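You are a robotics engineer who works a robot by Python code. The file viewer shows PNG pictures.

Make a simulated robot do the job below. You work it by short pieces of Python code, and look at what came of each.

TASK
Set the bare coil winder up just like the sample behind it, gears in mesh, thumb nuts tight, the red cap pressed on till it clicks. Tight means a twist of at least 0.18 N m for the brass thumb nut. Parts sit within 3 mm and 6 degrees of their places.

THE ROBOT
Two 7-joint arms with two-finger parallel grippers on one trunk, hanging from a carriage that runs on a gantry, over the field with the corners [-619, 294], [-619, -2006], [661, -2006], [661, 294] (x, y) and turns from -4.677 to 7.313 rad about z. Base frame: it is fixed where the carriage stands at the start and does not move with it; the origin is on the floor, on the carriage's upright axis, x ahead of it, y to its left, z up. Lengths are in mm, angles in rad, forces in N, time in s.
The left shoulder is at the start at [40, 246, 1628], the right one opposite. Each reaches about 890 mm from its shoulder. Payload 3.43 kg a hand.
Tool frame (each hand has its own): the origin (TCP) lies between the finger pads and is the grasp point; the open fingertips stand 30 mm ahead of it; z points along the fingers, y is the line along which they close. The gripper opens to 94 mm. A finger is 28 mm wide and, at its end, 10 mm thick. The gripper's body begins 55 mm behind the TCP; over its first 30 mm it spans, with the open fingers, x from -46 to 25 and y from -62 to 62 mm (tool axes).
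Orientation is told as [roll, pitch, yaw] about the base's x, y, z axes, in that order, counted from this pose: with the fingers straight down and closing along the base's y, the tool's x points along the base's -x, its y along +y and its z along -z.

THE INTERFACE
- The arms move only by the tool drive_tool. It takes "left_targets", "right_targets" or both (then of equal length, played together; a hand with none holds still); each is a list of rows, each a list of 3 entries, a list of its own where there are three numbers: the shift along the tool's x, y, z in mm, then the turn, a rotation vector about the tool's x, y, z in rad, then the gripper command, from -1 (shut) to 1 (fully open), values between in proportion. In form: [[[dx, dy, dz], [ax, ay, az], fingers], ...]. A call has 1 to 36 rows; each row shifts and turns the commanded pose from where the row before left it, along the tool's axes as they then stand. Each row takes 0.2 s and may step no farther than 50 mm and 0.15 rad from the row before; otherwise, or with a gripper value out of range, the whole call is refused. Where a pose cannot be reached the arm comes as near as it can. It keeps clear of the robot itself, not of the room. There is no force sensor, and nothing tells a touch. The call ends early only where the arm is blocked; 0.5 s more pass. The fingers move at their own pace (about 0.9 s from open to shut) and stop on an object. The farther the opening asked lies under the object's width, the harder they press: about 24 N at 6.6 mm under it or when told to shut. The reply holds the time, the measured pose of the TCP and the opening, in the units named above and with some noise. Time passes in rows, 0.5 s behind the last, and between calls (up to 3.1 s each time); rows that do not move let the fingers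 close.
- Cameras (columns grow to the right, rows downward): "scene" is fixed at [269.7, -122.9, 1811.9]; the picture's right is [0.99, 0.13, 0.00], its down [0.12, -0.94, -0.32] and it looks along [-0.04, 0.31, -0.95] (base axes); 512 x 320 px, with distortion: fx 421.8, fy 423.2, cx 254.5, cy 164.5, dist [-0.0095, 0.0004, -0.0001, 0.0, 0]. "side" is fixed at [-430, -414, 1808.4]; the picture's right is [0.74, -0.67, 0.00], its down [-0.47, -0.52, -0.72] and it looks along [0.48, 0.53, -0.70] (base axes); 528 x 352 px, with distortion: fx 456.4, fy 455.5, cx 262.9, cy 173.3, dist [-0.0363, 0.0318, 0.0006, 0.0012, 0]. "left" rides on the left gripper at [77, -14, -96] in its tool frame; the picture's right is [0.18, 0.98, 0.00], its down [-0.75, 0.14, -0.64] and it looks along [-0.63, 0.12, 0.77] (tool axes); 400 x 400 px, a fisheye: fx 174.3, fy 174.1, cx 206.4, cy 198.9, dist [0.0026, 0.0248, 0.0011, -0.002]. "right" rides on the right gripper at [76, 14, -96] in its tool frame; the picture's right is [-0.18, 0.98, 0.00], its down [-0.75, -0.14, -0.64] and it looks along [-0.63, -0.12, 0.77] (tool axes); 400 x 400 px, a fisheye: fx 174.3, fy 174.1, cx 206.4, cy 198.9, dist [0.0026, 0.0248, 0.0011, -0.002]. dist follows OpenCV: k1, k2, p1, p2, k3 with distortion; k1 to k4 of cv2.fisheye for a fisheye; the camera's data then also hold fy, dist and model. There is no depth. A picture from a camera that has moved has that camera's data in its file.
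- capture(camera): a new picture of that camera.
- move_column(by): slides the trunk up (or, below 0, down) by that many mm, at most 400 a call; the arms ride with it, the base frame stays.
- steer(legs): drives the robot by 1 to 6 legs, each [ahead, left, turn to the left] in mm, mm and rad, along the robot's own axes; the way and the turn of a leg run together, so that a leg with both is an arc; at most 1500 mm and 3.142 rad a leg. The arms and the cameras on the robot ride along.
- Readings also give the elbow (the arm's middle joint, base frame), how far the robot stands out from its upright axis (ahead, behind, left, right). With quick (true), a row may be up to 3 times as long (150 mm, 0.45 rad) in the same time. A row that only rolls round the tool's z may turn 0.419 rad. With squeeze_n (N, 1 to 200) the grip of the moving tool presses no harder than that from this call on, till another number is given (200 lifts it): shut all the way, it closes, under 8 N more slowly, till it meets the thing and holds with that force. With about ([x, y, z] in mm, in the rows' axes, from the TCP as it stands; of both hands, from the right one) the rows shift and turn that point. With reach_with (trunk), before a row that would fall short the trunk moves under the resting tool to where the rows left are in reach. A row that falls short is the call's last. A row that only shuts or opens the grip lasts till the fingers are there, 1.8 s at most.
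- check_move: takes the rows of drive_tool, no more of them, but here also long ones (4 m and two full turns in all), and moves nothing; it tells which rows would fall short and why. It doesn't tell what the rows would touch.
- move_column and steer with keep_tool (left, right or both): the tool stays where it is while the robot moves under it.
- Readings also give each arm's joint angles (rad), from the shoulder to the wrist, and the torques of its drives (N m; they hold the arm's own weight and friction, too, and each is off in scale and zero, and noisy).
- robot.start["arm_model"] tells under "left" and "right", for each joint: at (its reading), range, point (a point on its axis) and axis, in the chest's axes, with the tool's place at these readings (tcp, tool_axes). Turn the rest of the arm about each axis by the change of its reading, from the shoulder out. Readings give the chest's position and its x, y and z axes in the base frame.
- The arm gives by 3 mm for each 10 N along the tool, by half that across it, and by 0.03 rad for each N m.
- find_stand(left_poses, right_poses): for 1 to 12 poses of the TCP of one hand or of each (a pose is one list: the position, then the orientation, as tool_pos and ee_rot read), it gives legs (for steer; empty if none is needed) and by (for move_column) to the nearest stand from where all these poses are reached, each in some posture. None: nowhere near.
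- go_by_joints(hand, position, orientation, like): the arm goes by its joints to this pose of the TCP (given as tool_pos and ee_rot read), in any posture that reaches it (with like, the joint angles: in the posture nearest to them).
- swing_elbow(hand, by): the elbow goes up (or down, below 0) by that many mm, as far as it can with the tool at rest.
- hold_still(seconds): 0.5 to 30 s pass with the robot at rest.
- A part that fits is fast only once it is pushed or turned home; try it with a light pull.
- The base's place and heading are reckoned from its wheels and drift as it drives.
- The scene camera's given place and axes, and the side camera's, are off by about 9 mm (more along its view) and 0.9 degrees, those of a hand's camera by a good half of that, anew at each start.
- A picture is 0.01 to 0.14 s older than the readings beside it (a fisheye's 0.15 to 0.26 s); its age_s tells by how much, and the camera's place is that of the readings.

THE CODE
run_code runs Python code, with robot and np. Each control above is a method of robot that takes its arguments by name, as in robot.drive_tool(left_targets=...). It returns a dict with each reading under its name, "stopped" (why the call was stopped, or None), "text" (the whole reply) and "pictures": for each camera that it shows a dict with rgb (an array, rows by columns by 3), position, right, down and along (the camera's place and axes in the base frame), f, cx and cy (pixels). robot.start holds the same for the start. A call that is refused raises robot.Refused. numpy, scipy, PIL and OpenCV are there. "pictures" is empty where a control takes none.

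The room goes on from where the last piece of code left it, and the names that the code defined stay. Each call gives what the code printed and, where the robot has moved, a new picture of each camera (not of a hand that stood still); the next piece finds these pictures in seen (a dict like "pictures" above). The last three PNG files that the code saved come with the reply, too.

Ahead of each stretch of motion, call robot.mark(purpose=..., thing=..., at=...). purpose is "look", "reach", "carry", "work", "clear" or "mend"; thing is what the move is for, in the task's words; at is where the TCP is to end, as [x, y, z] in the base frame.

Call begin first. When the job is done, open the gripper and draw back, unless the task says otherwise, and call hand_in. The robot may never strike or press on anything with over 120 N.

Request:
begin()

```text
The code runs in /workdir/runs/start0.
time_s: 0.0
left_tool_pos: [268.3, 287.3, 1159.7]
left_ee_rot: [0.001, -0.001, 0.001]
left_grip_width: 94.0
left_joint angles: [-0.482, -0.04, 0.115, 2.238, 0.094, -1.756, -0.215]
left_joint torques: [1.25, 0.86, 0.5, 7.82, -0.02, -0.04, -0.06]
left_elbow: [-88.2, 237.2, 1312.9]
right_tool_pos: [464.0, 8.5, 1142.0]
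right_ee_rot: [-0.002, 0.001, -0.001]
right_grip_width: 94.0
right_joint angles: [0.269, -0.15, -0.555, 1.4, 0.129, -1.707, 0.443]
right_joint torques: [14.09, -7.97, -0.45, 5.46, -0.03, 0.23, 0.05]
right_elbow: [152.4, -180.8, 1316.7]
trunk travel left (down, up): [-781.0, 0.0]
robot x, y, heading: [0.7, 0.1, -0.001]
stands out: [515.0, 155.0, 348.0, 311.0]
chest position: [0.2, 0.1, 1629.1]
chest axes: [[1.0, 0.0, 0.0], [0.0, 1.0, 0.0], [0.0, 0.0, 1.0]]
at 0 s; pictures: scene, right, left, side
```

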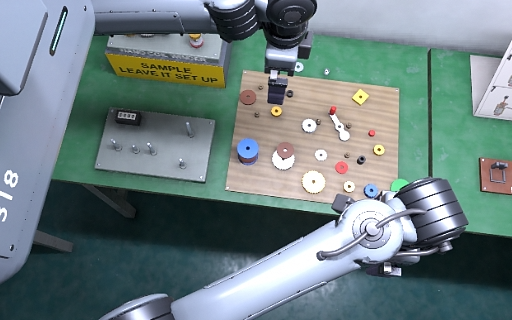

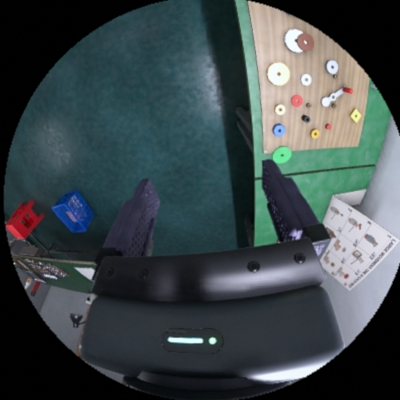

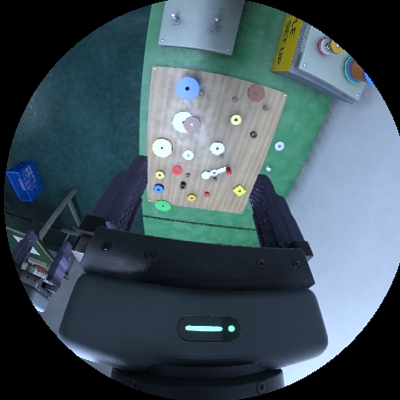

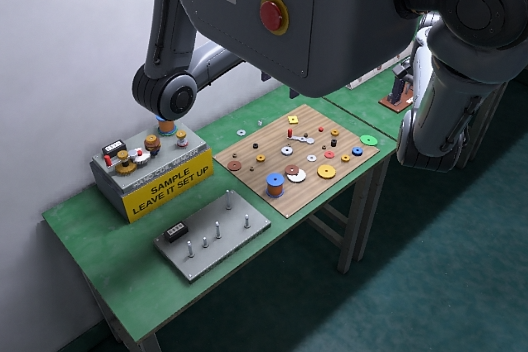

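```python
import cv2, numpy as np
from PIL import Image
S=robot.start
print(S.keys())
for k,v in S['pictures'].items():
    print(k,{a:(b if a!='rgb' else b.shape) for a,b in v.items()})
print(S['arm_model'])
def up(img,box,s,name):
    x0,y0,x1,y1=box
    im=cv2.resize(img[y0:y1,x0:x1],None,fx=s,fy=s,interpolation=cv2.INTER_CUBIC)
    Image.fromarray(im).save(name)
P=S['pictures']
up(P['side']['rgb'],(80,100,230,230),7,'a.png')
up(P['scene']['rgb'],(220,55,420,215),6,'b.png')
up(P['scene']['rgb'],(85,20,245,195),6,'c.png')
```

```text
dict_keys(['stopped', 'text', 'time_s', 'left_tool_pos', 'left_ee_rot', 'left_grip_width', 'left_joint angles', 'left_joint torques', 'left_elbow', 'right_tool_pos', 'right_ee_rot', 'right_grip_width', 'right_joint angles', 'right_joint torques', 'right_elbow', 'trunk travel left (down, up)', 'robot x, y, heading', 'stands out', 'chest position', 'chest axes', 'pictures', 'arm_model'])
scene {'position': array([ 269.7, -122.9, 1811.9]), 'right': array([0.9916, 0.129 , 0.    ]), 'down': array([ 0.1223, -0.9403, -0.3175]), 'along': array([-0.041 ,  0.3148, -0.9483]), 'f': 421.8, 'cx': 254.5, 'cy': 164.5, 'fy': 423.2, 'dist': array([-0.0095,  0.0004, -0.0001,  0.    ,  0.    ]), 'model': 'radial', 'age_s': 0.036, 'rgb': (320, 512, 3)}
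right {'position': array([ 385.8,   22.8, 1238.9]), 'right': array([ 0.1829,  0.9831, -0.0012]), 'down': array([ 0.7536, -0.1394,  0.6424]), 'along': array([ 0.6314, -0.1184, -0.7663]), 'f': 174.3, 'cx': 206.4, 'cy': 198.9, 'fy': 174.1, 'dist': array([ 0.0026,  0.0248,  0.0011, -0.002 ]), 'model': 'fisheye', 'age_s': 0.212, 'rgb': (400, 400, 3)}
left {'position': array([ 191.5,  272.5, 1256. ]), 'right': array([-0.1829,  0.9831,  0.    ]), 'down': array([0.7539, 0.1403, 0.6419]), 'along': array([ 0.6311,  0.1174, -0.7668]), 'f': 174.3, 'cx': 206.4, 'cy': 198.9, 'fy': 174.1, 'dist': array([ 0.0026,  0.0248,  0.0011, -0.002 ]), 'model': 'fisheye', 'age_s': 0.21, 'rgb': (400, 400, 3)}
side {'position': array([-430. , -414. , 1808.4]), 'right': array([ 0.7447, -0.6674,  0.    ]), 'down': array([-0.4663, -0.5203, -0.7154]), 'along': array([ 0.4775,  0.5328, -0.6987]), 'f': 456.4, 'cx': 262.9, 'cy': 173.3, 'fy': 455.5, 'dist': array([-0.0363,  0.0318,  0.0006,  0.0012,  0.    ]), 'model': 'radial', 'age_s': 0.035, 'rgb': (352, 528, 3)}
{'left': {'at': [-0.48119, -0.04084, 0.11572, 2.23804, 0.0946, -1.75632, -0.2145], 'range': [[-1.15192, 2.96706], [-0.40143, 2.56563], [-2.56563, 2.56563], [0.03491, 2.51327], [-1.46608, 1.46608], [-2.00713, 2.00713], [-3.00197, 3.00197]], 'point': [[40.0, 173.2, 0.0], [40.0, 246.2, 0.0], [-7.0, 242.0, -90.0], [-89.2, 235.9, -314.6], [192.7, 270.0, -293.3], [267.8, 286.3, -278.9], [267.8, 286.3, -333.9]], 'axis': [[0.0, -1.0, 0.0], [0.8865, 0.0, -0.4628], [0.4624, 0.0409, 0.8857], [0.1212, -0.9925, -0.0174], [-0.1802, -0.0393, 0.9828], [0.2129, -0.9771, 0.0], [0.0001, 0.0, 1.0]], 'slides': [False, False, False, False, False, False, False], 'tcp': [267.8, 286.3, -468.9], 'tool_axes': [[-1.0, 0.0, 0.0001], [0.0, 1.0, 0.0], [-0.0001, 0.0, -1.0]]},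 'right': {'at': [0.2693, -0.15027, -0.55501, 1.39906, 0.13003, -1.70728, 0.44384], 'range': [[-1.15192, 2.96706], [-0.40143, 2.56563], [-2.56563, 2.56563], [0.03491, 2.51327], [-1.46608, 1.46608], [-2.00713, 2.00713], [-3.00197, 3.00197]], 'point': [[40.0, -173.2, 0.0], [40.0, -246.2, 0.0], [66.7, -231.0, -96.9], [154.1, -179.2, -313.4], [393.3, -24.8, -306.3], [463.2, 8.4, -295.6], [463.2, 8.4, -350.6]], 'axis': [[0.0, -1.0, 0.0], [-0.9639, 0.0, -0.2661], [0.2631, 0.1496, -0.9531], [0.5418, -0.8403, 0.0176], [0.1228, 0.0584, -0.9907], [0.4294, -0.9031, 0.0], [0.0, 0.0, -1.0]], 'slides': [False, False, False, False, False, False, False], 'tcp': [463.2, 8.4, -485.6], 'tool_axes': [[-1.0, 0.0, 0.0], [0.0, 1.0, 0.0], [0.0, 0.0, -1.0]]}}
at 0 s; pictures: a.png, b.png, c.png
```

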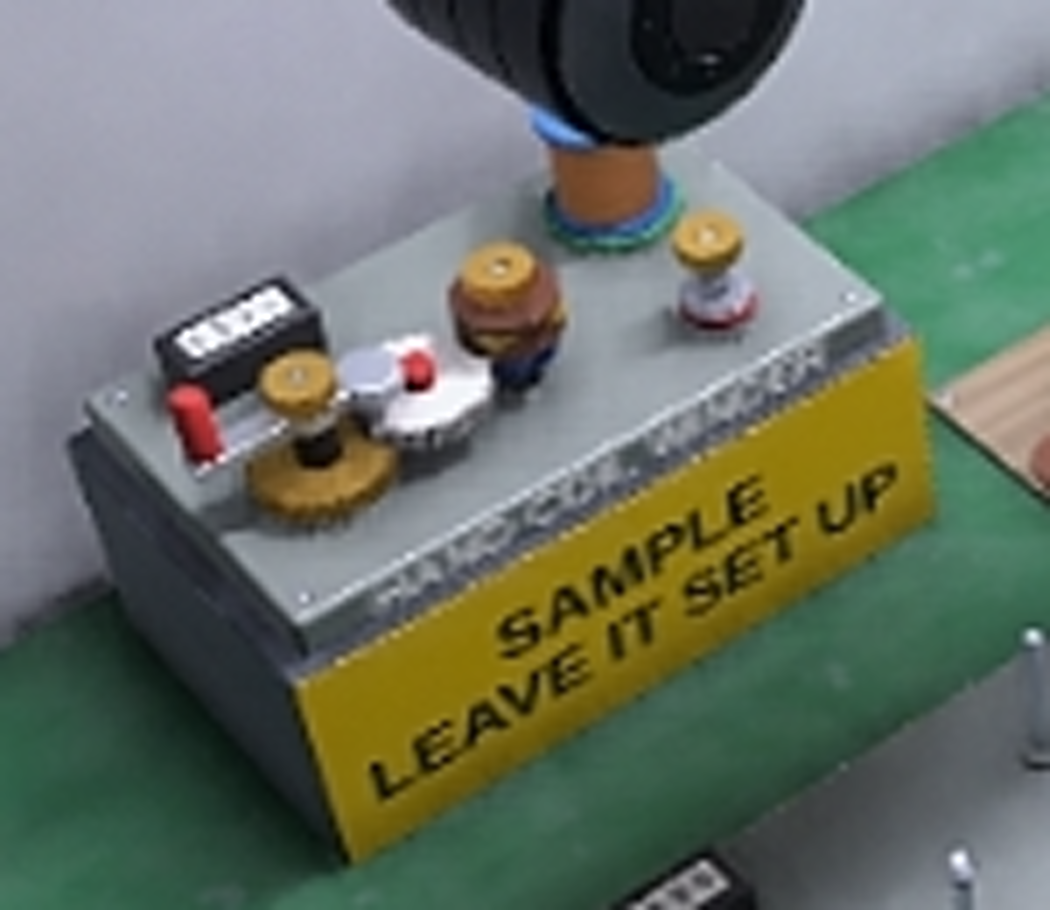

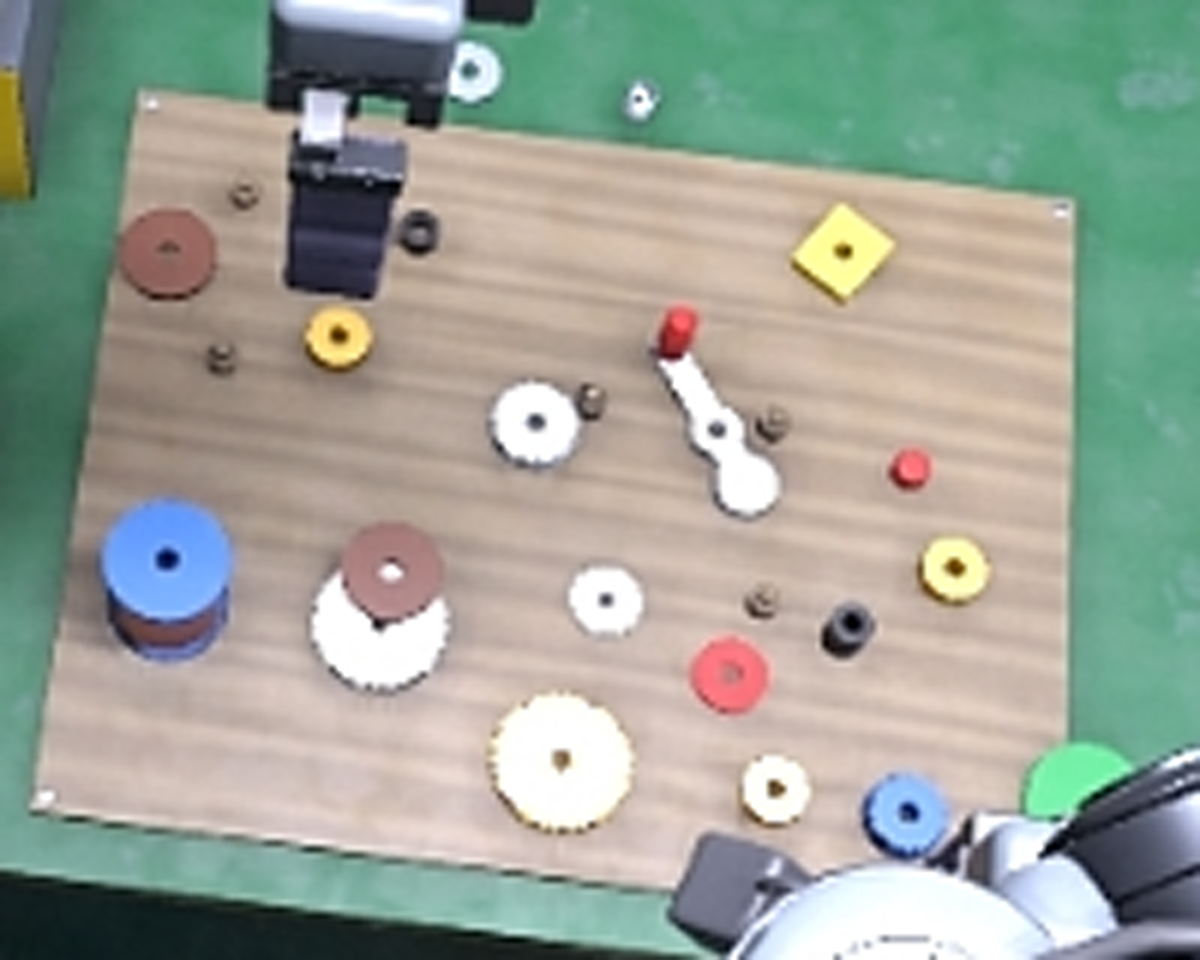

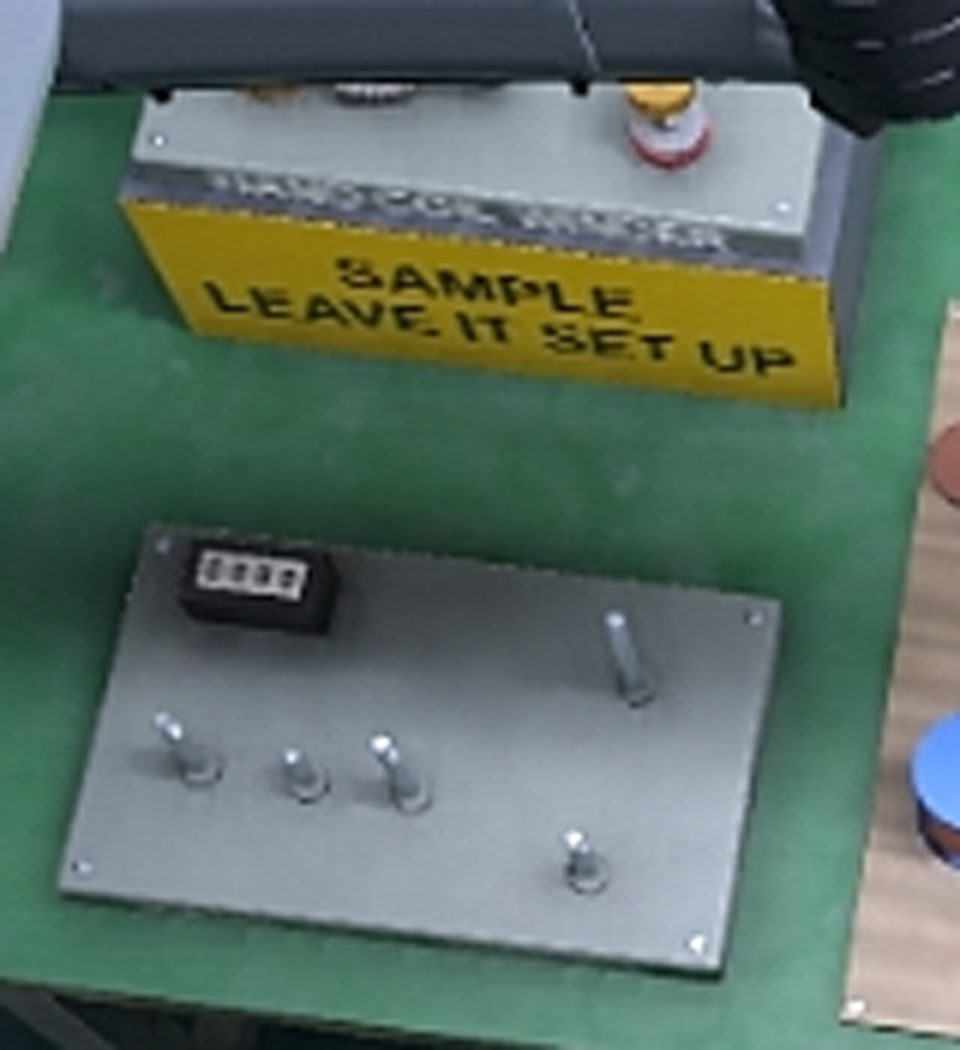

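```python
up(P['left']['rgb'],(260,0,390,120),8,'a.png')
up(P['right']['rgb'],(305,180,400,300),9,'b.png')
up(P['side']['rgb'],(200,85,400,230),6,'c.png')
```

```text
at 0 s; pictures: a.png, b.png, c.png
```

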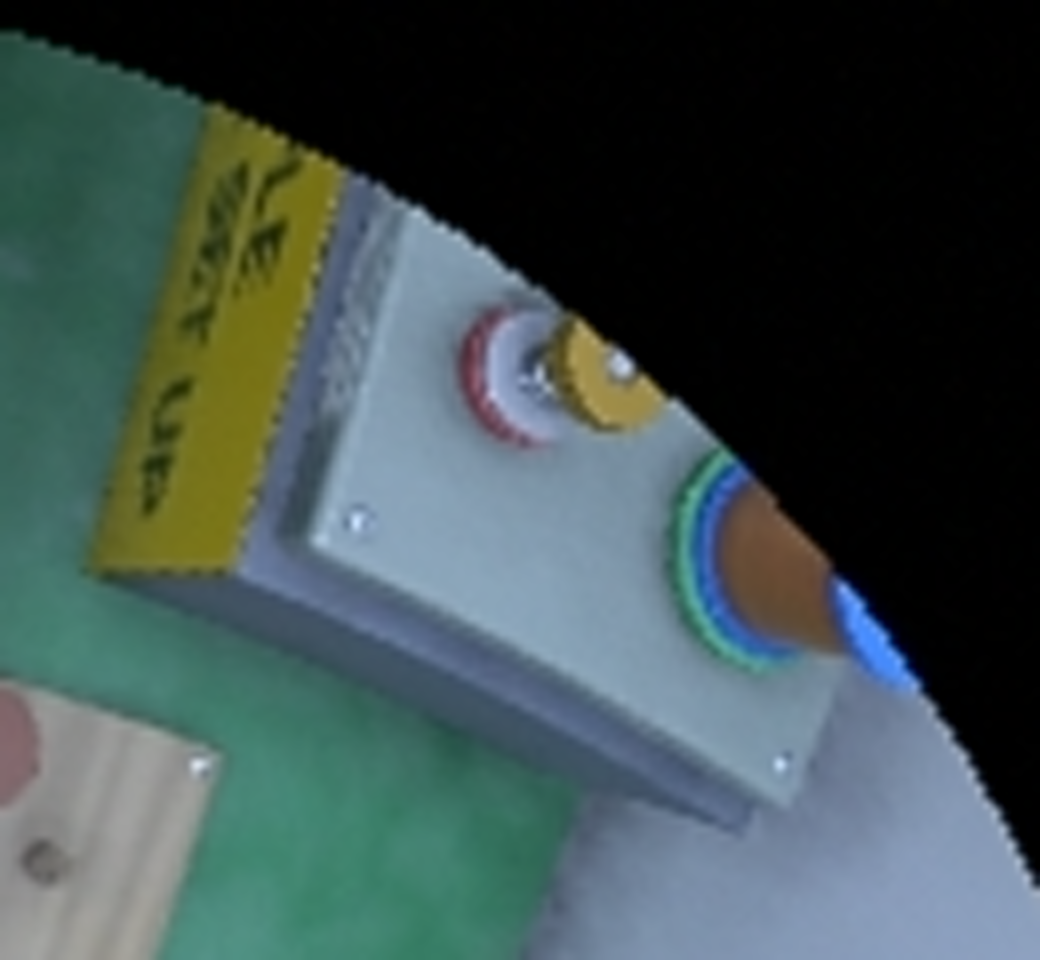

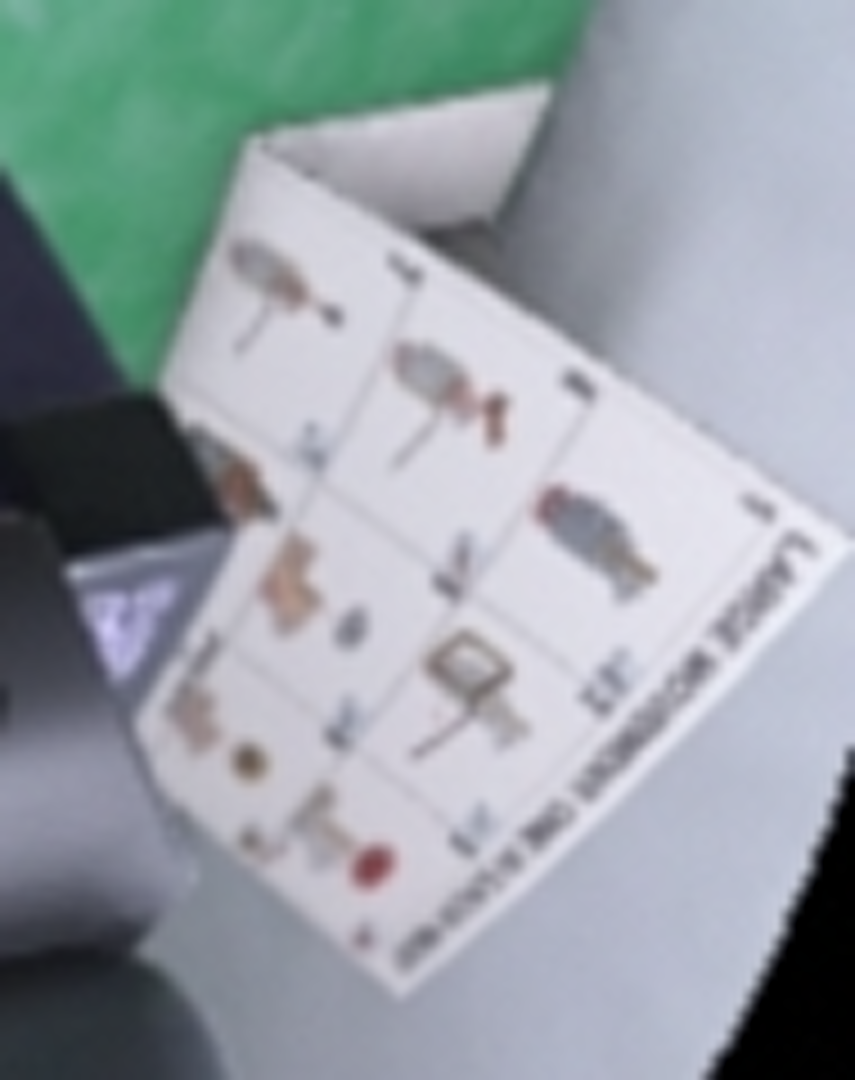

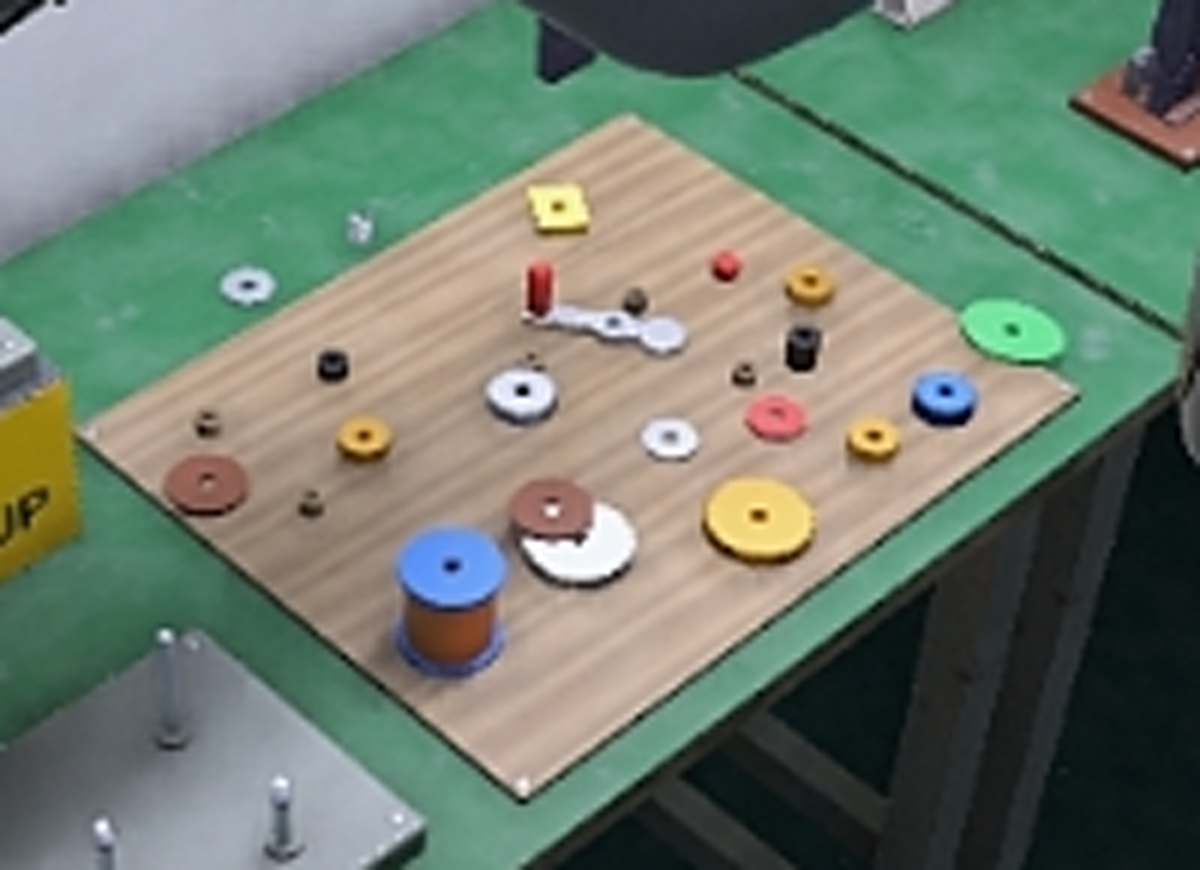

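```python
from scipy.spatial.transform import Rotation as Rot
from scipy.optimize import least_squares
np.set_printoptions(precision=2,suppress=True,linewidth=160)
def camR(c): return np.array([c['right'],c['down'],c['along']],float)  # rows
def Kmat(c): return np.array([[c['f'],0,c['cx']],[0,c['fy'],c['cy']],[0,0,1.]])
def proj(c,X):
    X=np.atleast_2d(np.array(X,float)); p=(X-c['position'])@camR(c).T
    if c['model']=='fisheye':
        r=np.hypot(p[:,0],p[:,1]); th=np.arctan2(r,p[:,2]); k=c['dist']
        td=th*(1+k[0]*th**2+k[1]*th**4+k[2]*th**6+k[3]*th**8)
        s=td/np.maximum(r,1e-9)
        return np.c_[c['f']*p[:,0]*s+c['cx'],c['fy']*p[:,1]*s+c['cy']]
    uv,_=cv2.projectPoints(p.reshape(-1,1,3),np.zeros(3),np.zeros(3),Kmat(c),np.array(c['dist'],float))
    return uv.reshape(-1,2)
def ray(c,uv):
    uv=np.atleast_2d(np.array(uv,float))
    if c['model']=='fisheye':
        x=(uv[:,0]-c['cx'])/c['f']; y=(uv[:,1]-c['cy'])/c['fy']; td=np.hypot(x,y); k=c['dist']; th=td.copy()
        for _ in range(20):
            f=th*(1+k[0]*th**2+k[1]*th**4+k[2]*th**6+k[3]*th**8)-td
            th-=f/(1+3*k[0]*th**2+5*k[1]*th**4+7*k[2]*th**6+9*k[3]*th**8)
        s=np.sin(th)/np.maximum(td,1e-9); d=np.c_[x*s,y*s,np.cos(th)]
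    else:
        n=cv2.undistortPoints(uv.reshape(-1,1,2),Kmat(c),np.array(c['dist'],float)).reshape(-1,2)
        d=np.c_[n,np.ones(len(n))]; d/=np.linalg.norm(d,axis=1)[:,None]
    return d@camR(c)
def onz(c,uv,z):
    d=ray(c,uv); t=(z-c['position'][2])/d[:,2]; return (c['position']+d*t[:,None]).squeeze()
def tri(obs):
    A=np.zeros((3,3)); b=np.zeros(3)
    for c,uv in obs:
        d=ray(c,uv)[0]; M=np.eye(3)-np.outer(d,d); A+=M; b+=M@c['position']
    X=np.linalg.solve(A,b)
    return X,[float(np.round(np.linalg.norm(proj(c,X)[0]-uv),1)) for c,uv in obs]
def px(u,v,box,s): return np.array([box[0]+(u+.5)/s-.5,box[1]+(v+.5)/s-.5])
sc,sd=P['scene'],P['side']
B1=(220,55); B2=(200,85)
pts={'screwBL':((150,102),(92,432)),'screwFL':((45,797),(523,786)),'ysq':((843,250),(558,206)),'brassgear':((562,760),(759,516)),'spool':((167,558),(452,566)),'red':((730,674),(776,413)),'wash':((470,70),(248,285)),'brown':((169,251),(207,482))}
for k,(a,b) in pts.items():
    print(k,tri([(sc,px(*a,B1,6)),(sd,px(*b,B2,6))]))
up(P['side']['rgb'],(140,175,290,295),8,'a.png')
up(P['left']['rgb'],(130,0,300,230),5,'b.png')
up(P['right']['rgb'],(230,0,390,180),6,'c.png')
```

```text
screwBL (array([164.78, 458.89, 848.31]), [4.8, 3.9])
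screwFL (array([167.04, 141.74, 845.91]), [3.9, 3.4])
ysq (array([463.59, 417.21, 866.37]), [5.4, 4.0])
brassgear (array([366.77, 179.32, 862.25]), [4.5, 3.5])
spool (array([204.43, 230.02, 896.73]), [4.5, 3.7])
red (array([429.25, 223.68, 863.4 ]), [4.8, 3.7])
wash (array([300.93, 493.27, 850.45]), [5.4, 4.2])
brown (array([182.97, 386.19, 852.59]), [4.9, 4.0])
at 0 s; pictures: a.png, b.png, c.png
```

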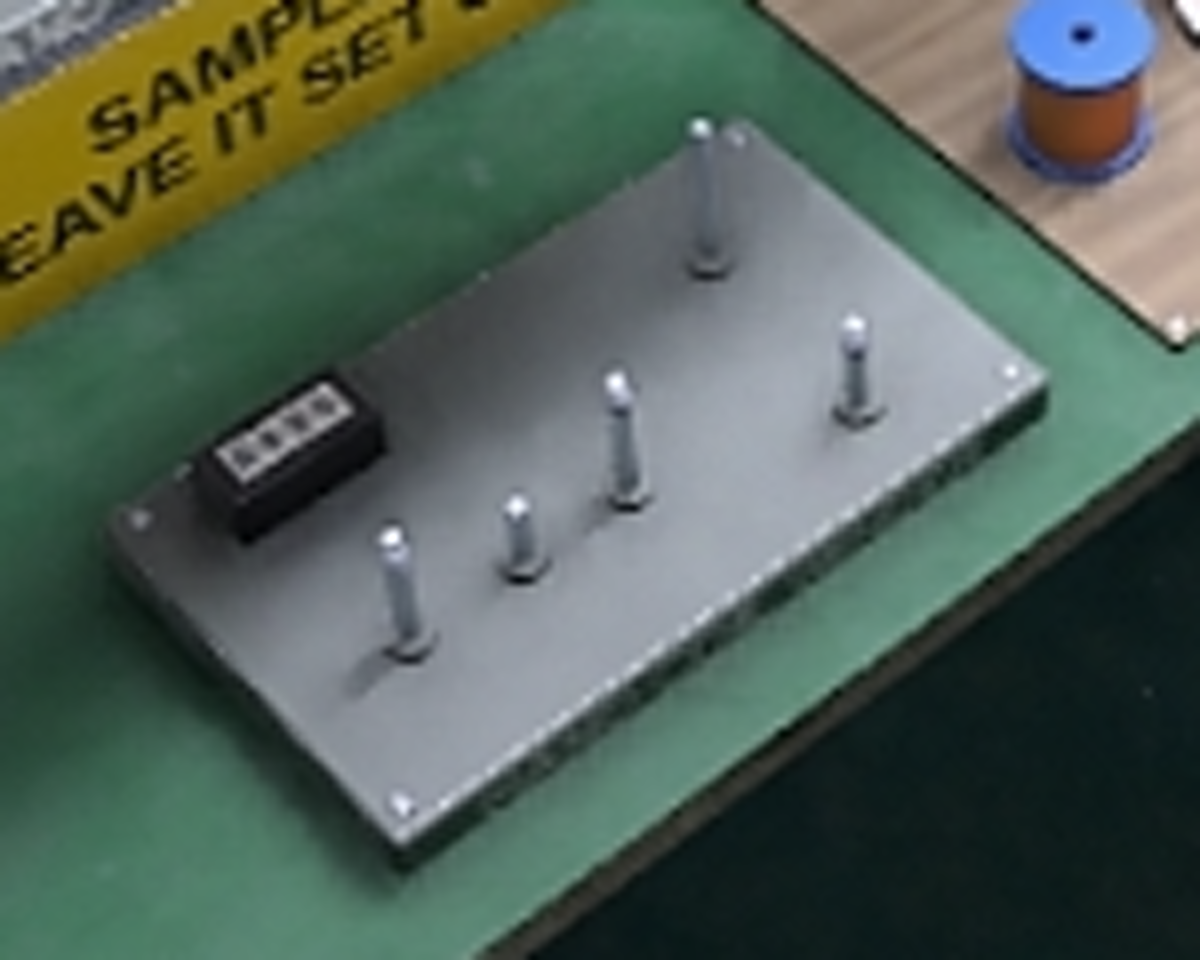

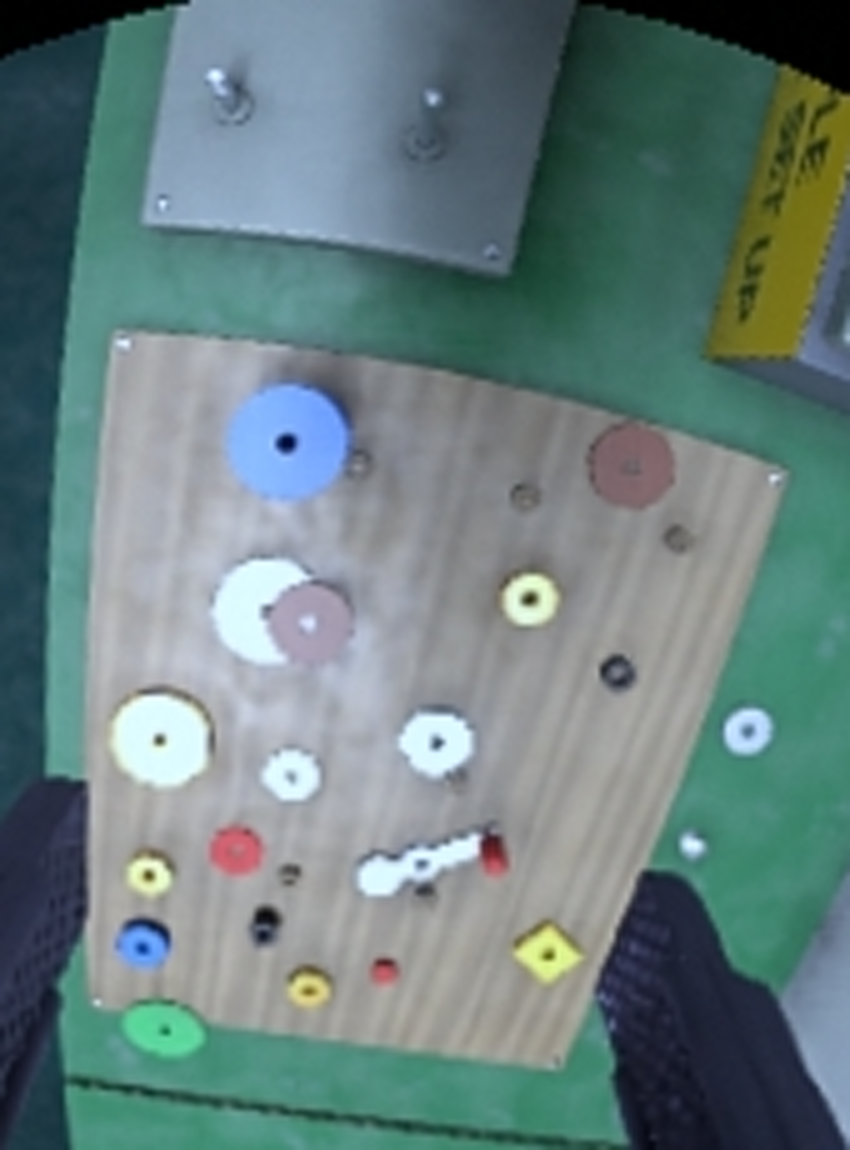

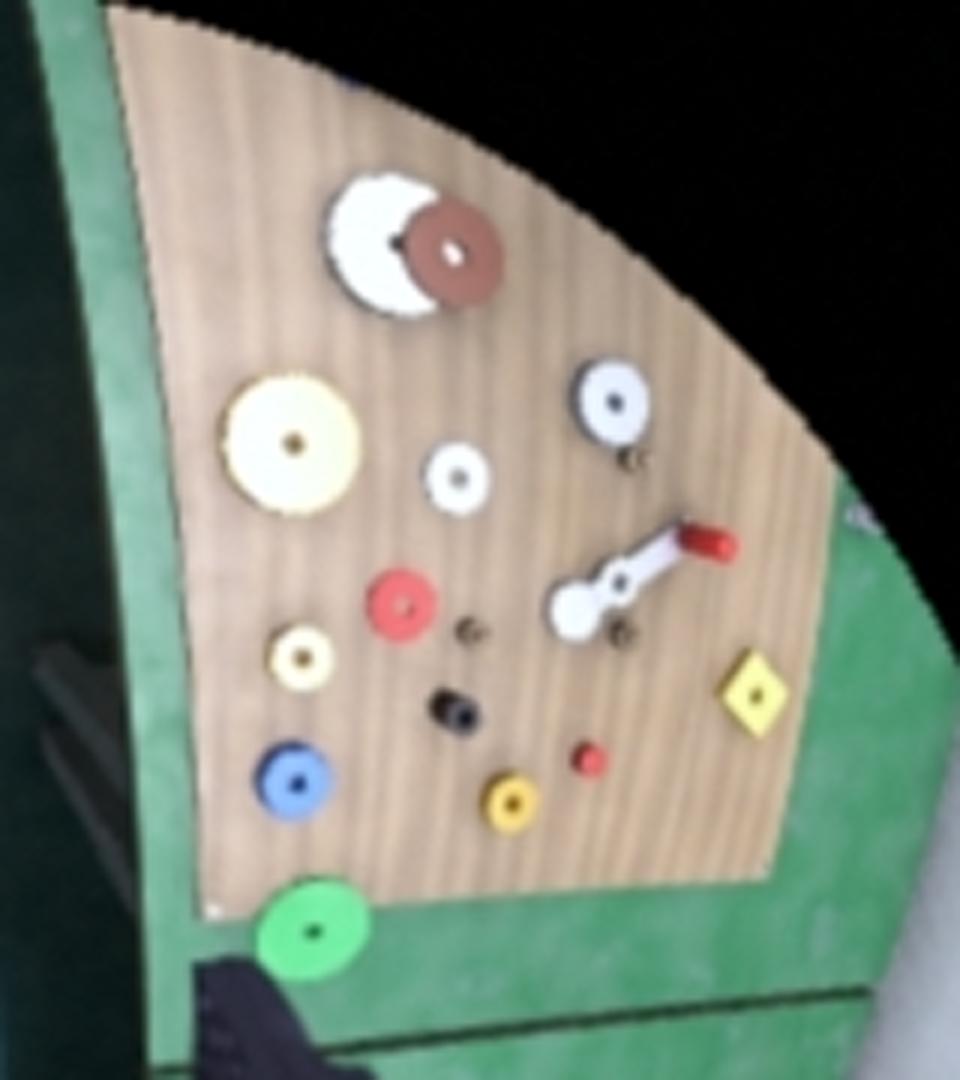

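```python
import time, pickle
def cap(cam,n=4):
    acc=None; pos=[];Rs=[]
    for i in range(n):
        r=robot.capture(camera=cam); c=r['pictures'][cam]
        acc=c['rgb'].astype(np.float32) if acc is None else acc+c['rgb']
        pos.append(c['position']);Rs.append(camR(c))
    c=dict(c); c['f32']=acc/n; c['rgb']=np.clip(acc/n+.5,0,255).astype(np.uint8)
    c['poss']=np.array(pos); c['Rs']=np.array(Rs); c['r']={k:v for k,v in r.items() if k!='pictures'}
    return c
t=time.time()
C0={k:cap(k,6) for k in ['scene','side','left','right']}
print(time.time()-t)
print(C0['left']['r'])
print(C0['left']['poss'],C0['right']['poss'])
up(C0['side']['rgb'],(85,105,205,200),10,'a.png')
up(C0['scene']['rgb'],(220,55,420,215),6,'b.png')
```

```text
10.19169807434082
{'stopped': None, 'text': 'taken', 'taken': ''}
[[ 191.5  272.5 1256. ]
 [ 191.5  272.5 1256. ]
 [ 191.5  272.5 1256. ]
 [ 191.5  272.5 1256. ]
 [ 191.5  272.5 1256. ]
 [ 191.5  272.5 1256. ]] [[ 385.8   22.8 1238.9]
 [ 385.8   22.8 1238.9]
 [ 385.8   22.8 1238.9]
 [ 385.8   22.8 1238.9]
 [ 385.8   22.8 1238.9]
 [ 385.8   22.8 1238.9]]
at 0 s; pictures: a.png, b.png
```

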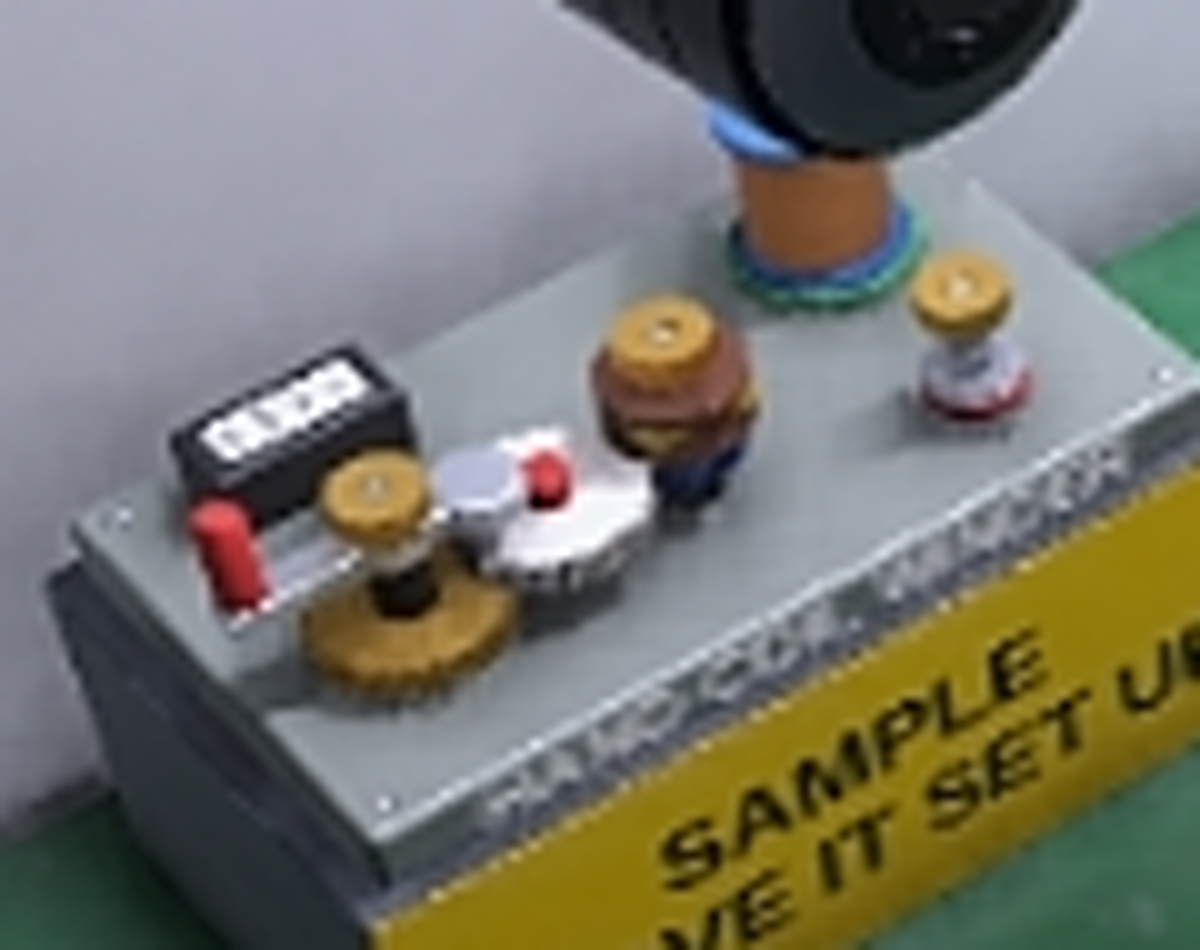

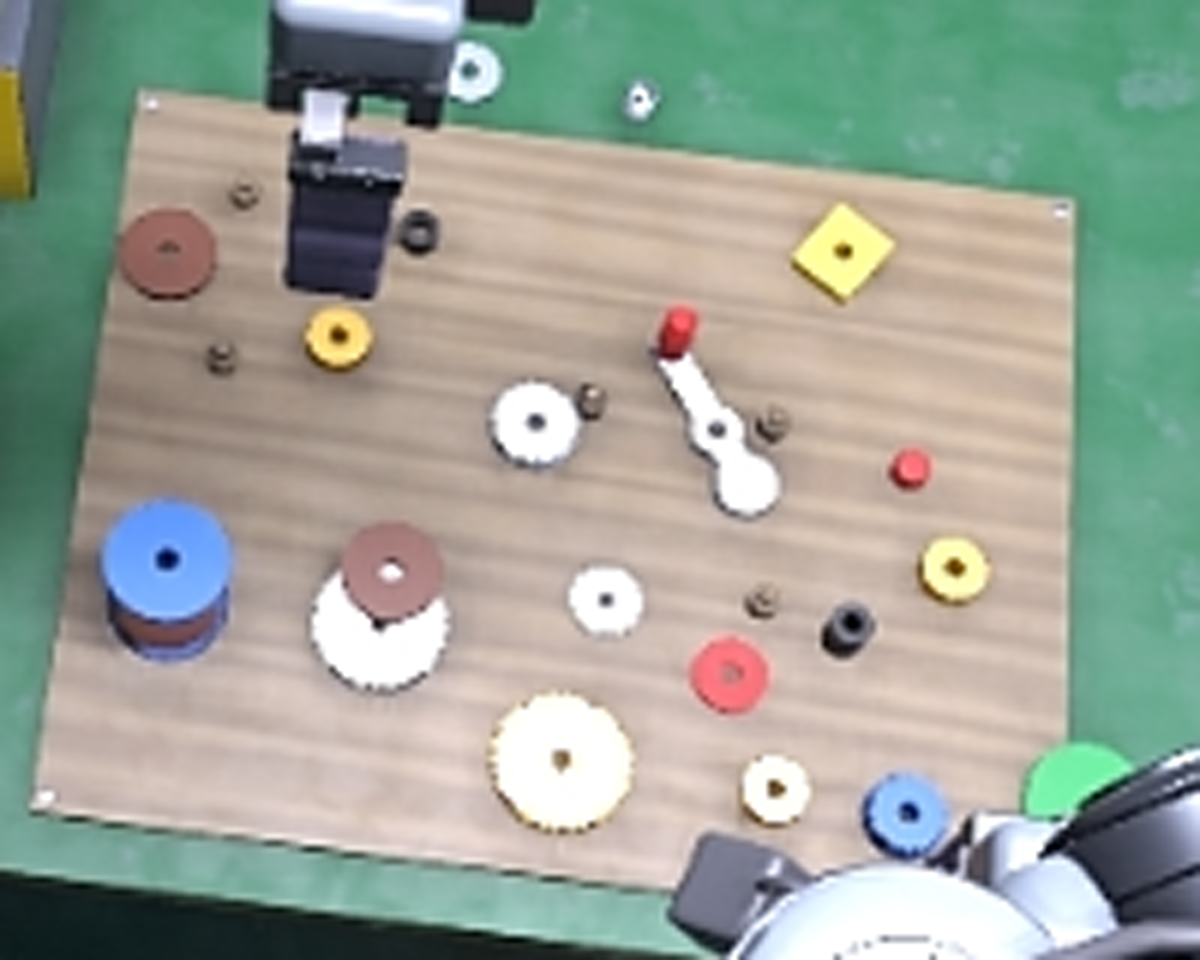

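```python
OB=[]
def add(cam,box,s,d):
    for k,v in d.items(): OB.append((cam,k,px(*v,box,s)))
add('scene',(220,55),6,dict(sBL=(150,103),sFL=(45,797),sBR=(1060,209),brownA=(169,252),nut1=(338,335),spS=(420,230),steel=(536,422),crank=(717,429),ysq=(843,251),cap=(911,465),nut2=(955,567),spL=(852,621),red=(730,674),w1=(606,600),brass=(562,760),nut3=(775,789),blue=(908,813),brownB=(392,570),spool=(167,558),w2=(470,70),spring=(640,100)))
add('side',(200,85),6,dict(sBL=(92,432),sFL=(523,786),brownA=(207,482),nut1=(364,436),spS=(333,360),steel=(522,390),crank=(613,323),ysq=(558,206),cap=(726,262),nut2=(810,281),spL=(803,335),red=(776,414),w1=(670,437),brass=(759,516),nut3=(874,436),blue=(945,390),brownB=(552,509),spool=(452,566),w2=(248,285),green=(1012,329),spring=(359,220)))
add('left',(130,0),5,dict(sBL=(775,479),sFL=(123,343),sBR=(557,1061),sFR=(97,1002),brownA=(631,466),nut1=(530,599),spS=(618,673),steel=(437,742),crank=(421,865),ysq=(548,954),cap=(385,971),nut2=(309,990),spL=(265,927),red=(237,850),w1=(292,776),brass=(160,740),nut3=(149,875),blue=(142,947),brownB=(310,623),spool=(287,442),w2=(748,731),green=(164,1030),wFR=(163,204),wBR=(492,251),Dt=(434,98),Et=(215,78),Db=(423,143),Eb=(232,106)))
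add('right',(230,0),6,dict(sFR=(213,911),sBR=(765,872),steel=(615,402),crank=(620,582),ysq=(757,696),cap=(591,761),nut2=(513,804),spL=(462,716),red=(402,605),w1=(458,478),brass=(294,443),nut3=(302,658),blue=(297,783),brownB=(454,252),green=(314,932)))
add('scene',(85,20),6,dict(wBL=(163,544),wBR=(754,617),wFL=(82,867),wFR=(697,943),At=(163,722),Bt=(291,757),Ct=(381,744),Dt=(615,620),Et=(574,838),Ab=(200,770),Bb=(308,783),Cb=(410,795),Db=(636,690),Eb=(587,873),mFL=(158,139),mFR=(784,206)))
add('side',(140,175),8,dict(wBL=(140,517),wBR=(738,137),wFL=(401,803),wFR=(1011,371),At=(391,537),Bt=(517,503),Ct=(616,380),Dt=(701,128),Et=(853,323),Ab=(411,645),Bb=(524,565),Cb=(628,495),Db=(710,262),Eb=(859,410)))
add('side',(85,105),10,dict(mFL=(386,803),mFR=(1165,373),mBR=(975,187),mE=(960,287)))
add('left',(260,0),8,dict(mFR=(357,521),mBR=(783,764),mE=(618,364)))
names=sorted({k for _,k,_ in OB}); cams=['scene','side','left','right']
def pert(c,p):
    c2=dict(c); R=camR(c)@Rot.from_rotvec(p[3:]).as_matrix().T
    c2['right'],c2['down'],c2['along']=R; c2['position']=c['position']+p[:3]; return c2
X0=np.array([tri([(C0[c],uv) for c,k,uv in OB if k==n])[0] for n in names])
def res(x):
    cs={c:pert(C0[c],x[6*i:6*i+6]) for i,c in enumerate(cams)}; X=x[24:].reshape(-1,3); r=[]
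    for c in cams:
        idx=[names.index(k) for cc,k,uv in OB if cc==c]; uv=np.array([uv for cc,k,uv in OB if cc==c])
        r+=list(((proj(cs[c],X[idx])-uv)/0.3).ravel())
    for i in range(4):
        f=1 if i<2 else .55
        r+=list(x[6*i:6*i+3]/(6*f))+list(x[6*i+3:6*i+6]/(0.010*f))
    z=lambda ks:np.array([X[names.index(k),2] for k in ks])
    for ks in (['sBL','sFL','sBR','sFR'],['wBL','wBR','wFL','wFR'],['mFL','mFR','mBR']): r+=list((z(ks)-z(ks).mean())/.2)
    return np.array(r)
sol=least_squares(res,np.r_[np.zeros(24),X0.ravel()],loss='soft_l1',x_scale='jac')
print(np.sqrt(np.mean(sol.fun**2)))
for i,c in enumerate(cams): print(c,sol.x[6*i:6*i+3],np.degrees(sol.x[6*i+3:6*i+6]))
L0={n:x for n,x in zip(names,sol.x[24:].reshape(-1,3))}
for n in names: print(n,L0[n])
CF={c:pert(C0[c],sol.x[6*i:6*i+6]) for i,c in enumerate(cams)}
```

```text
2.2613514208100076
scene [ 0.54 -3.56  3.51] [ 0.31 -0.78 -0.32]
side [ 1.55 -1.13 -4.23] [-0.79  0.23 -0.54]
left [-0.18  0.44  1.18] [-0.01  0.21 -0.07]
right [-0.44  0.86 -1.02] [-0.28  0.24  0.22]
Ab [-102.63  208.5   822.14]
At [-101.42  208.98  877.73]
Bb [-56.55 208.58 822.89]
Bt [-55.41 208.41 855.1 ]
Cb [-13.32 208.63 822.62]
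Ct [-12.31 208.9  881.86]
Db [ 71.89 268.14 823.1 ]
Dt [ 72.21 269.15 892.12]
Eb [ 66.52 183.59 824.15]
Et [ 67.48 184.22 868.41]
blue [533.24 180.33 823.6 ]
brass [391.64 185.8  819.1 ]
brownA [201.03 397.71 813.89]
brownB [313.62 258.11 822.37]
cap [531.05 336.62 816.91]
crank [446.77 342.68 817.42]
green [611.49 194.52 813.15]
mBR [128.92 556.19 933.09]
mE [ 66.8  461.92 978.38]
mFL [-140.39  437.46  933.08]
mFR [115.83 438.28 933.09]
nut1 [279.82 363.8  821.2 ]
nut2 [549.44 290.15 822.66]
nut3 [479.05 183.7  822.08]
red [459.53 234.06 813.27]
sBL [183.36 474.25 808.49]
sBR [595.87 475.38 808.49]
sFL [182.85 145.65 808.48]
sFR [597.92 145.5  808.51]
spL [505.77 257.79 827.21]
spS [309.5  420.9  818.53]
spool [221.33 236.75 860.27]
spring [402.2  500.45 818.41]
steel [368.44 334.99 819.24]
w1 [405.38 260.38 813.4 ]
w2 [325.37 511.61 806.87]
wBL [-140.56  307.53  824.95]
wBR [116.51 307.15 824.92]
wFL [-140.47  160.28  824.93]
wFR [116.13 160.26 824.93]
ysq [497.24 436.2  817.08]
at 0 s; pictures: none, as the robot has not moved
```

```python
AM=S['arm_model']
def fk(q,hand='right',full=False):
    m=AM[hand]; R=np.eye(3); t=np.zeros(3); pts=[]
    for i in range(7):
        a=np.array(m['axis'][i]);a=a/np.linalg.norm(a); p=np.array(m['point'][i])
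        pts.append(R@p+t)
        Ri=Rot.from_rotvec(a*(q[i]-m['at'][i])).as_matrix()
        t=t+R@(p-Ri@p); R=R@Ri
    out=(R@np.array(m['tcp'])+t, R@np.array(m['tool_axes']).T)
    return out+(np.array(pts),) if full else out
R0=np.diag([-1.,1,-1])
def Rrpy(e): return Rot.from_euler('xyz',e).as_matrix()@R0
def rpy(R): return Rot.from_matrix(R@R0.T).as_euler('xyz')
def Rz(a): return Rot.from_rotvec([0,0,a]).as_matrix()
def Ryaw(a): return Rz(a)@R0
def ik(p,R,st,q0,hand='right'):
    # st: x,y,heading,chest z
    Rc=Rz(st[2]); pc=Rc.T@(np.array(p,float)-[st[0],st[1],st[3]]); Rr=Rc.T@R
    rg=np.array(AM[hand]['range'])
    def f(q):
        a,b=fk(q,hand); return np.r_[a-pc,200*Rot.from_matrix(b@Rr.T).as_rotvec(),1.0*(q-q0)]
    s=least_squares(f,np.clip(q0,rg[:,0]+.02,rg[:,1]-.02),bounds=(rg[:,0]+.01,rg[:,1]-.01))
    return s.x,np.linalg.norm(s.fun[:6])
qn=np.array([0.2,0.3,0.0,1.3,0,-1.3,0])
print(fk(qn,full=True))
for st in [(-20,-120,np.pi/2,1450),(-20,-120,np.pi/2,1400),(0,-160,np.pi/2,1400),(-20,-80,np.pi/2,1480)]:
    print(st)
    for n,p in dict(A=(-102,208,855),D=(72,268,860),green=(611,194,835),ysq=(497,436,837),w2=(325,511,833),spring=(402,500,833),spool=(221,237,860),brass=(391,186,940)).items():
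        q,e=ik(p,Ryaw(np.pi/2),st,qn); print('  ',n,q,round(e,1))
```

```text
(array([ 528.  , -439.99, -539.99]), array([[-0.98,  0.06,  0.19],
       [-0.  ,  0.96, -0.3 ],
       [-0.2 , -0.29, -0.94]]), array([[  40.  , -173.2 ,    0.  ],
       [  40.  , -246.2 ,    0.  ],
       [  59.25, -276.26,  -95.18],
       [ 134.98, -346.35, -310.93],
       [ 414.17, -377.64, -357.58],
       [ 491.92, -383.82, -362.11],
       [ 502.36, -400.08, -413.6 ]]))
(-20, -120, 1.5707963267948966, 1450)
   A [ 0.07 -0.16 -0.86  1.28  0.39 -1.44  0.49] 0.0
   D [-0.02 -0.   -0.44  1.51  0.17 -1.49  0.27] 0.0
   green [ 0.1   0.35  0.87  1.   -0.55 -1.29 -0.37] 0.0
   ysq [ 0.78  0.35  0.33  0.18 -0.   -0.98 -0.48] 13.9
   w2 [ 0.84  0.12  0.11  0.18 -0.   -0.95 -0.16] 26.5
   spring [ 0.83  0.22  0.2   0.18 -0.   -0.94 -0.29] 31.0
   spool [-0.21  0.   -0.02  1.7  -0.   -1.48  0.02] 0.0
   brass [-0.19 -0.14  0.57  1.94 -0.08 -1.7  -0.51] 0.0
(-20, -120, 1.5707963267948966, 1400)
   A [ 0.09 -0.11 -0.91  1.45  0.32 -1.59  0.6 ] 0.0
   D [-0.03  0.02 -0.45  1.67  0.15 -1.63  0.31] 0.0
   green [ 0.12  0.25  0.98  1.22 -0.46 -1.49 -0.53] 0.0
   ysq [ 0.67  0.35  0.32  0.51 -0.19 -1.24 -0.29] 0.0
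   w2 [ 0.91  0.13  0.1   0.18 -0.   -1.08 -0.16] 4.1
   spring [ 0.9   0.23  0.18  0.18 -0.   -1.07 -0.29] 8.6
   spool [-0.23  0.01 -0.02  1.85  0.03 -1.62 -0.  ] 0.0
   brass [-0.19 -0.11  0.54  2.06  0.02 -1.84 -0.56] 0.0
(0, -160, 1.5707963267948966, 1400)
   A [ 0.18 -0.21 -0.84  1.28  0.32 -1.55  0.54] 0.0
   D [ 0.09 -0.04 -0.45  1.52  0.15 -1.61  0.3 ] 0.0
   green [ 0.16  0.26  0.87  1.19 -0.42 -1.48 -0.48] 0.0
   ysq [ 0.88  0.33  0.26  0.18 -0.   -1.08 -0.42] 9.5
   w2 [ 0.93  0.1   0.07  0.18 -0.   -1.02 -0.12] 28.6
   spring [ 0.92  0.2   0.15  0.18 -0.   -1.02 -0.25] 30.9
   spool [-0.1   0.01 -0.08  1.74  0.04 -1.63  0.04] 0.0
   brass [-0.13 -0.06  0.43  1.99  0.01 -1.85 -0.45] 0.0
(-20, -80, 1.5707963267948966, 1480)
   A [-0.   -0.15 -0.9   1.25  0.46 -1.35  0.46] 0.0
   D [-0.11  0.02 -0.47  1.51  0.2  -1.4   0.27] 0.0
   green [ 0.01  0.37  0.85  0.94 -0.63 -1.17 -0.3 ] 0.0
   ysq [ 0.71  0.36  0.38  0.18 -0.   -0.94 -0.51] 6.5
   w2 [ 0.78  0.13  0.13  0.18 -0.   -0.92 -0.18] 16.2
   spring [ 0.77  0.22  0.22  0.18 -0.   -0.91 -0.31] 21.3
   spool [-0.31  0.01 -0.02  1.69 -0.02 -1.38  0.04] 0.0
   brass [-0.26 -0.21  0.65  1.94 -0.16 -1.6  -0.52] 0.0
at 0 s; pictures: none, as the robot has not moved
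```

```python
LOG=[]
def keep(r):
    global last
    last={k:v for k,v in r.items() if k!='pictures'}; LOG.append(last); return r
def show(r=None,ks=('time_s','stopped','right_tool_pos','right_ee_rot','right_grip_width','right_joint angles','right_joint torques','chest position')):
    r=r or last
    for k in ks: print(k,':',r.get(k))
robot.mark(purpose='reach',thing='the coil winder and its sample: face the bench',at=[-38,414,1142])
r=keep(robot.steer(legs=[[-62.8,-15.7,np.pi/2]]))
print(r['text'])
```

```text
time_s: 4.2
left_tool_pos: [-319.6, 214.8, 1159.7]
left_ee_rot: [0.0, -0.001, 1.58]
left_grip_width: 94.0
left_joint angles: [-0.482, -0.042, 0.115, 2.238, 0.094, -1.756, -0.215]
left_joint torques: [1.34, 1.23, 0.17, 7.71, -0.07, -0.12, -0.02]
left_elbow: [-263.9, -145.6, 1314.6]
right_tool_pos: [-43.2, 413.4, 1142.3]
right_ee_rot: [0.0, -0.001, 1.581]
right_grip_width: 94.0
right_joint angles: [0.271, -0.15, -0.555, 1.4, 0.131, -1.707, 0.443]
right_joint torques: [13.58, -8.49, -0.13, 5.66, -0.05, 0.24, 0.0]
right_elbow: [145.6, 104.5, 1315.9]
trunk travel left (down, up): [-781.0, 0.0]
robot x, y, heading: [-26.1, -50.8, 1.58]
stands out: [515.0, 155.0, 348.0, 311.0]
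chest position: [-28.6, -50.5, 1628.3]
chest axes: [[-0.0107, 0.9999, 0.0001], [-0.9999, -0.0107, 0.0], [0.0, -0.0001, 1.0]]
at 4 s; pictures: scene, right, left, side
```

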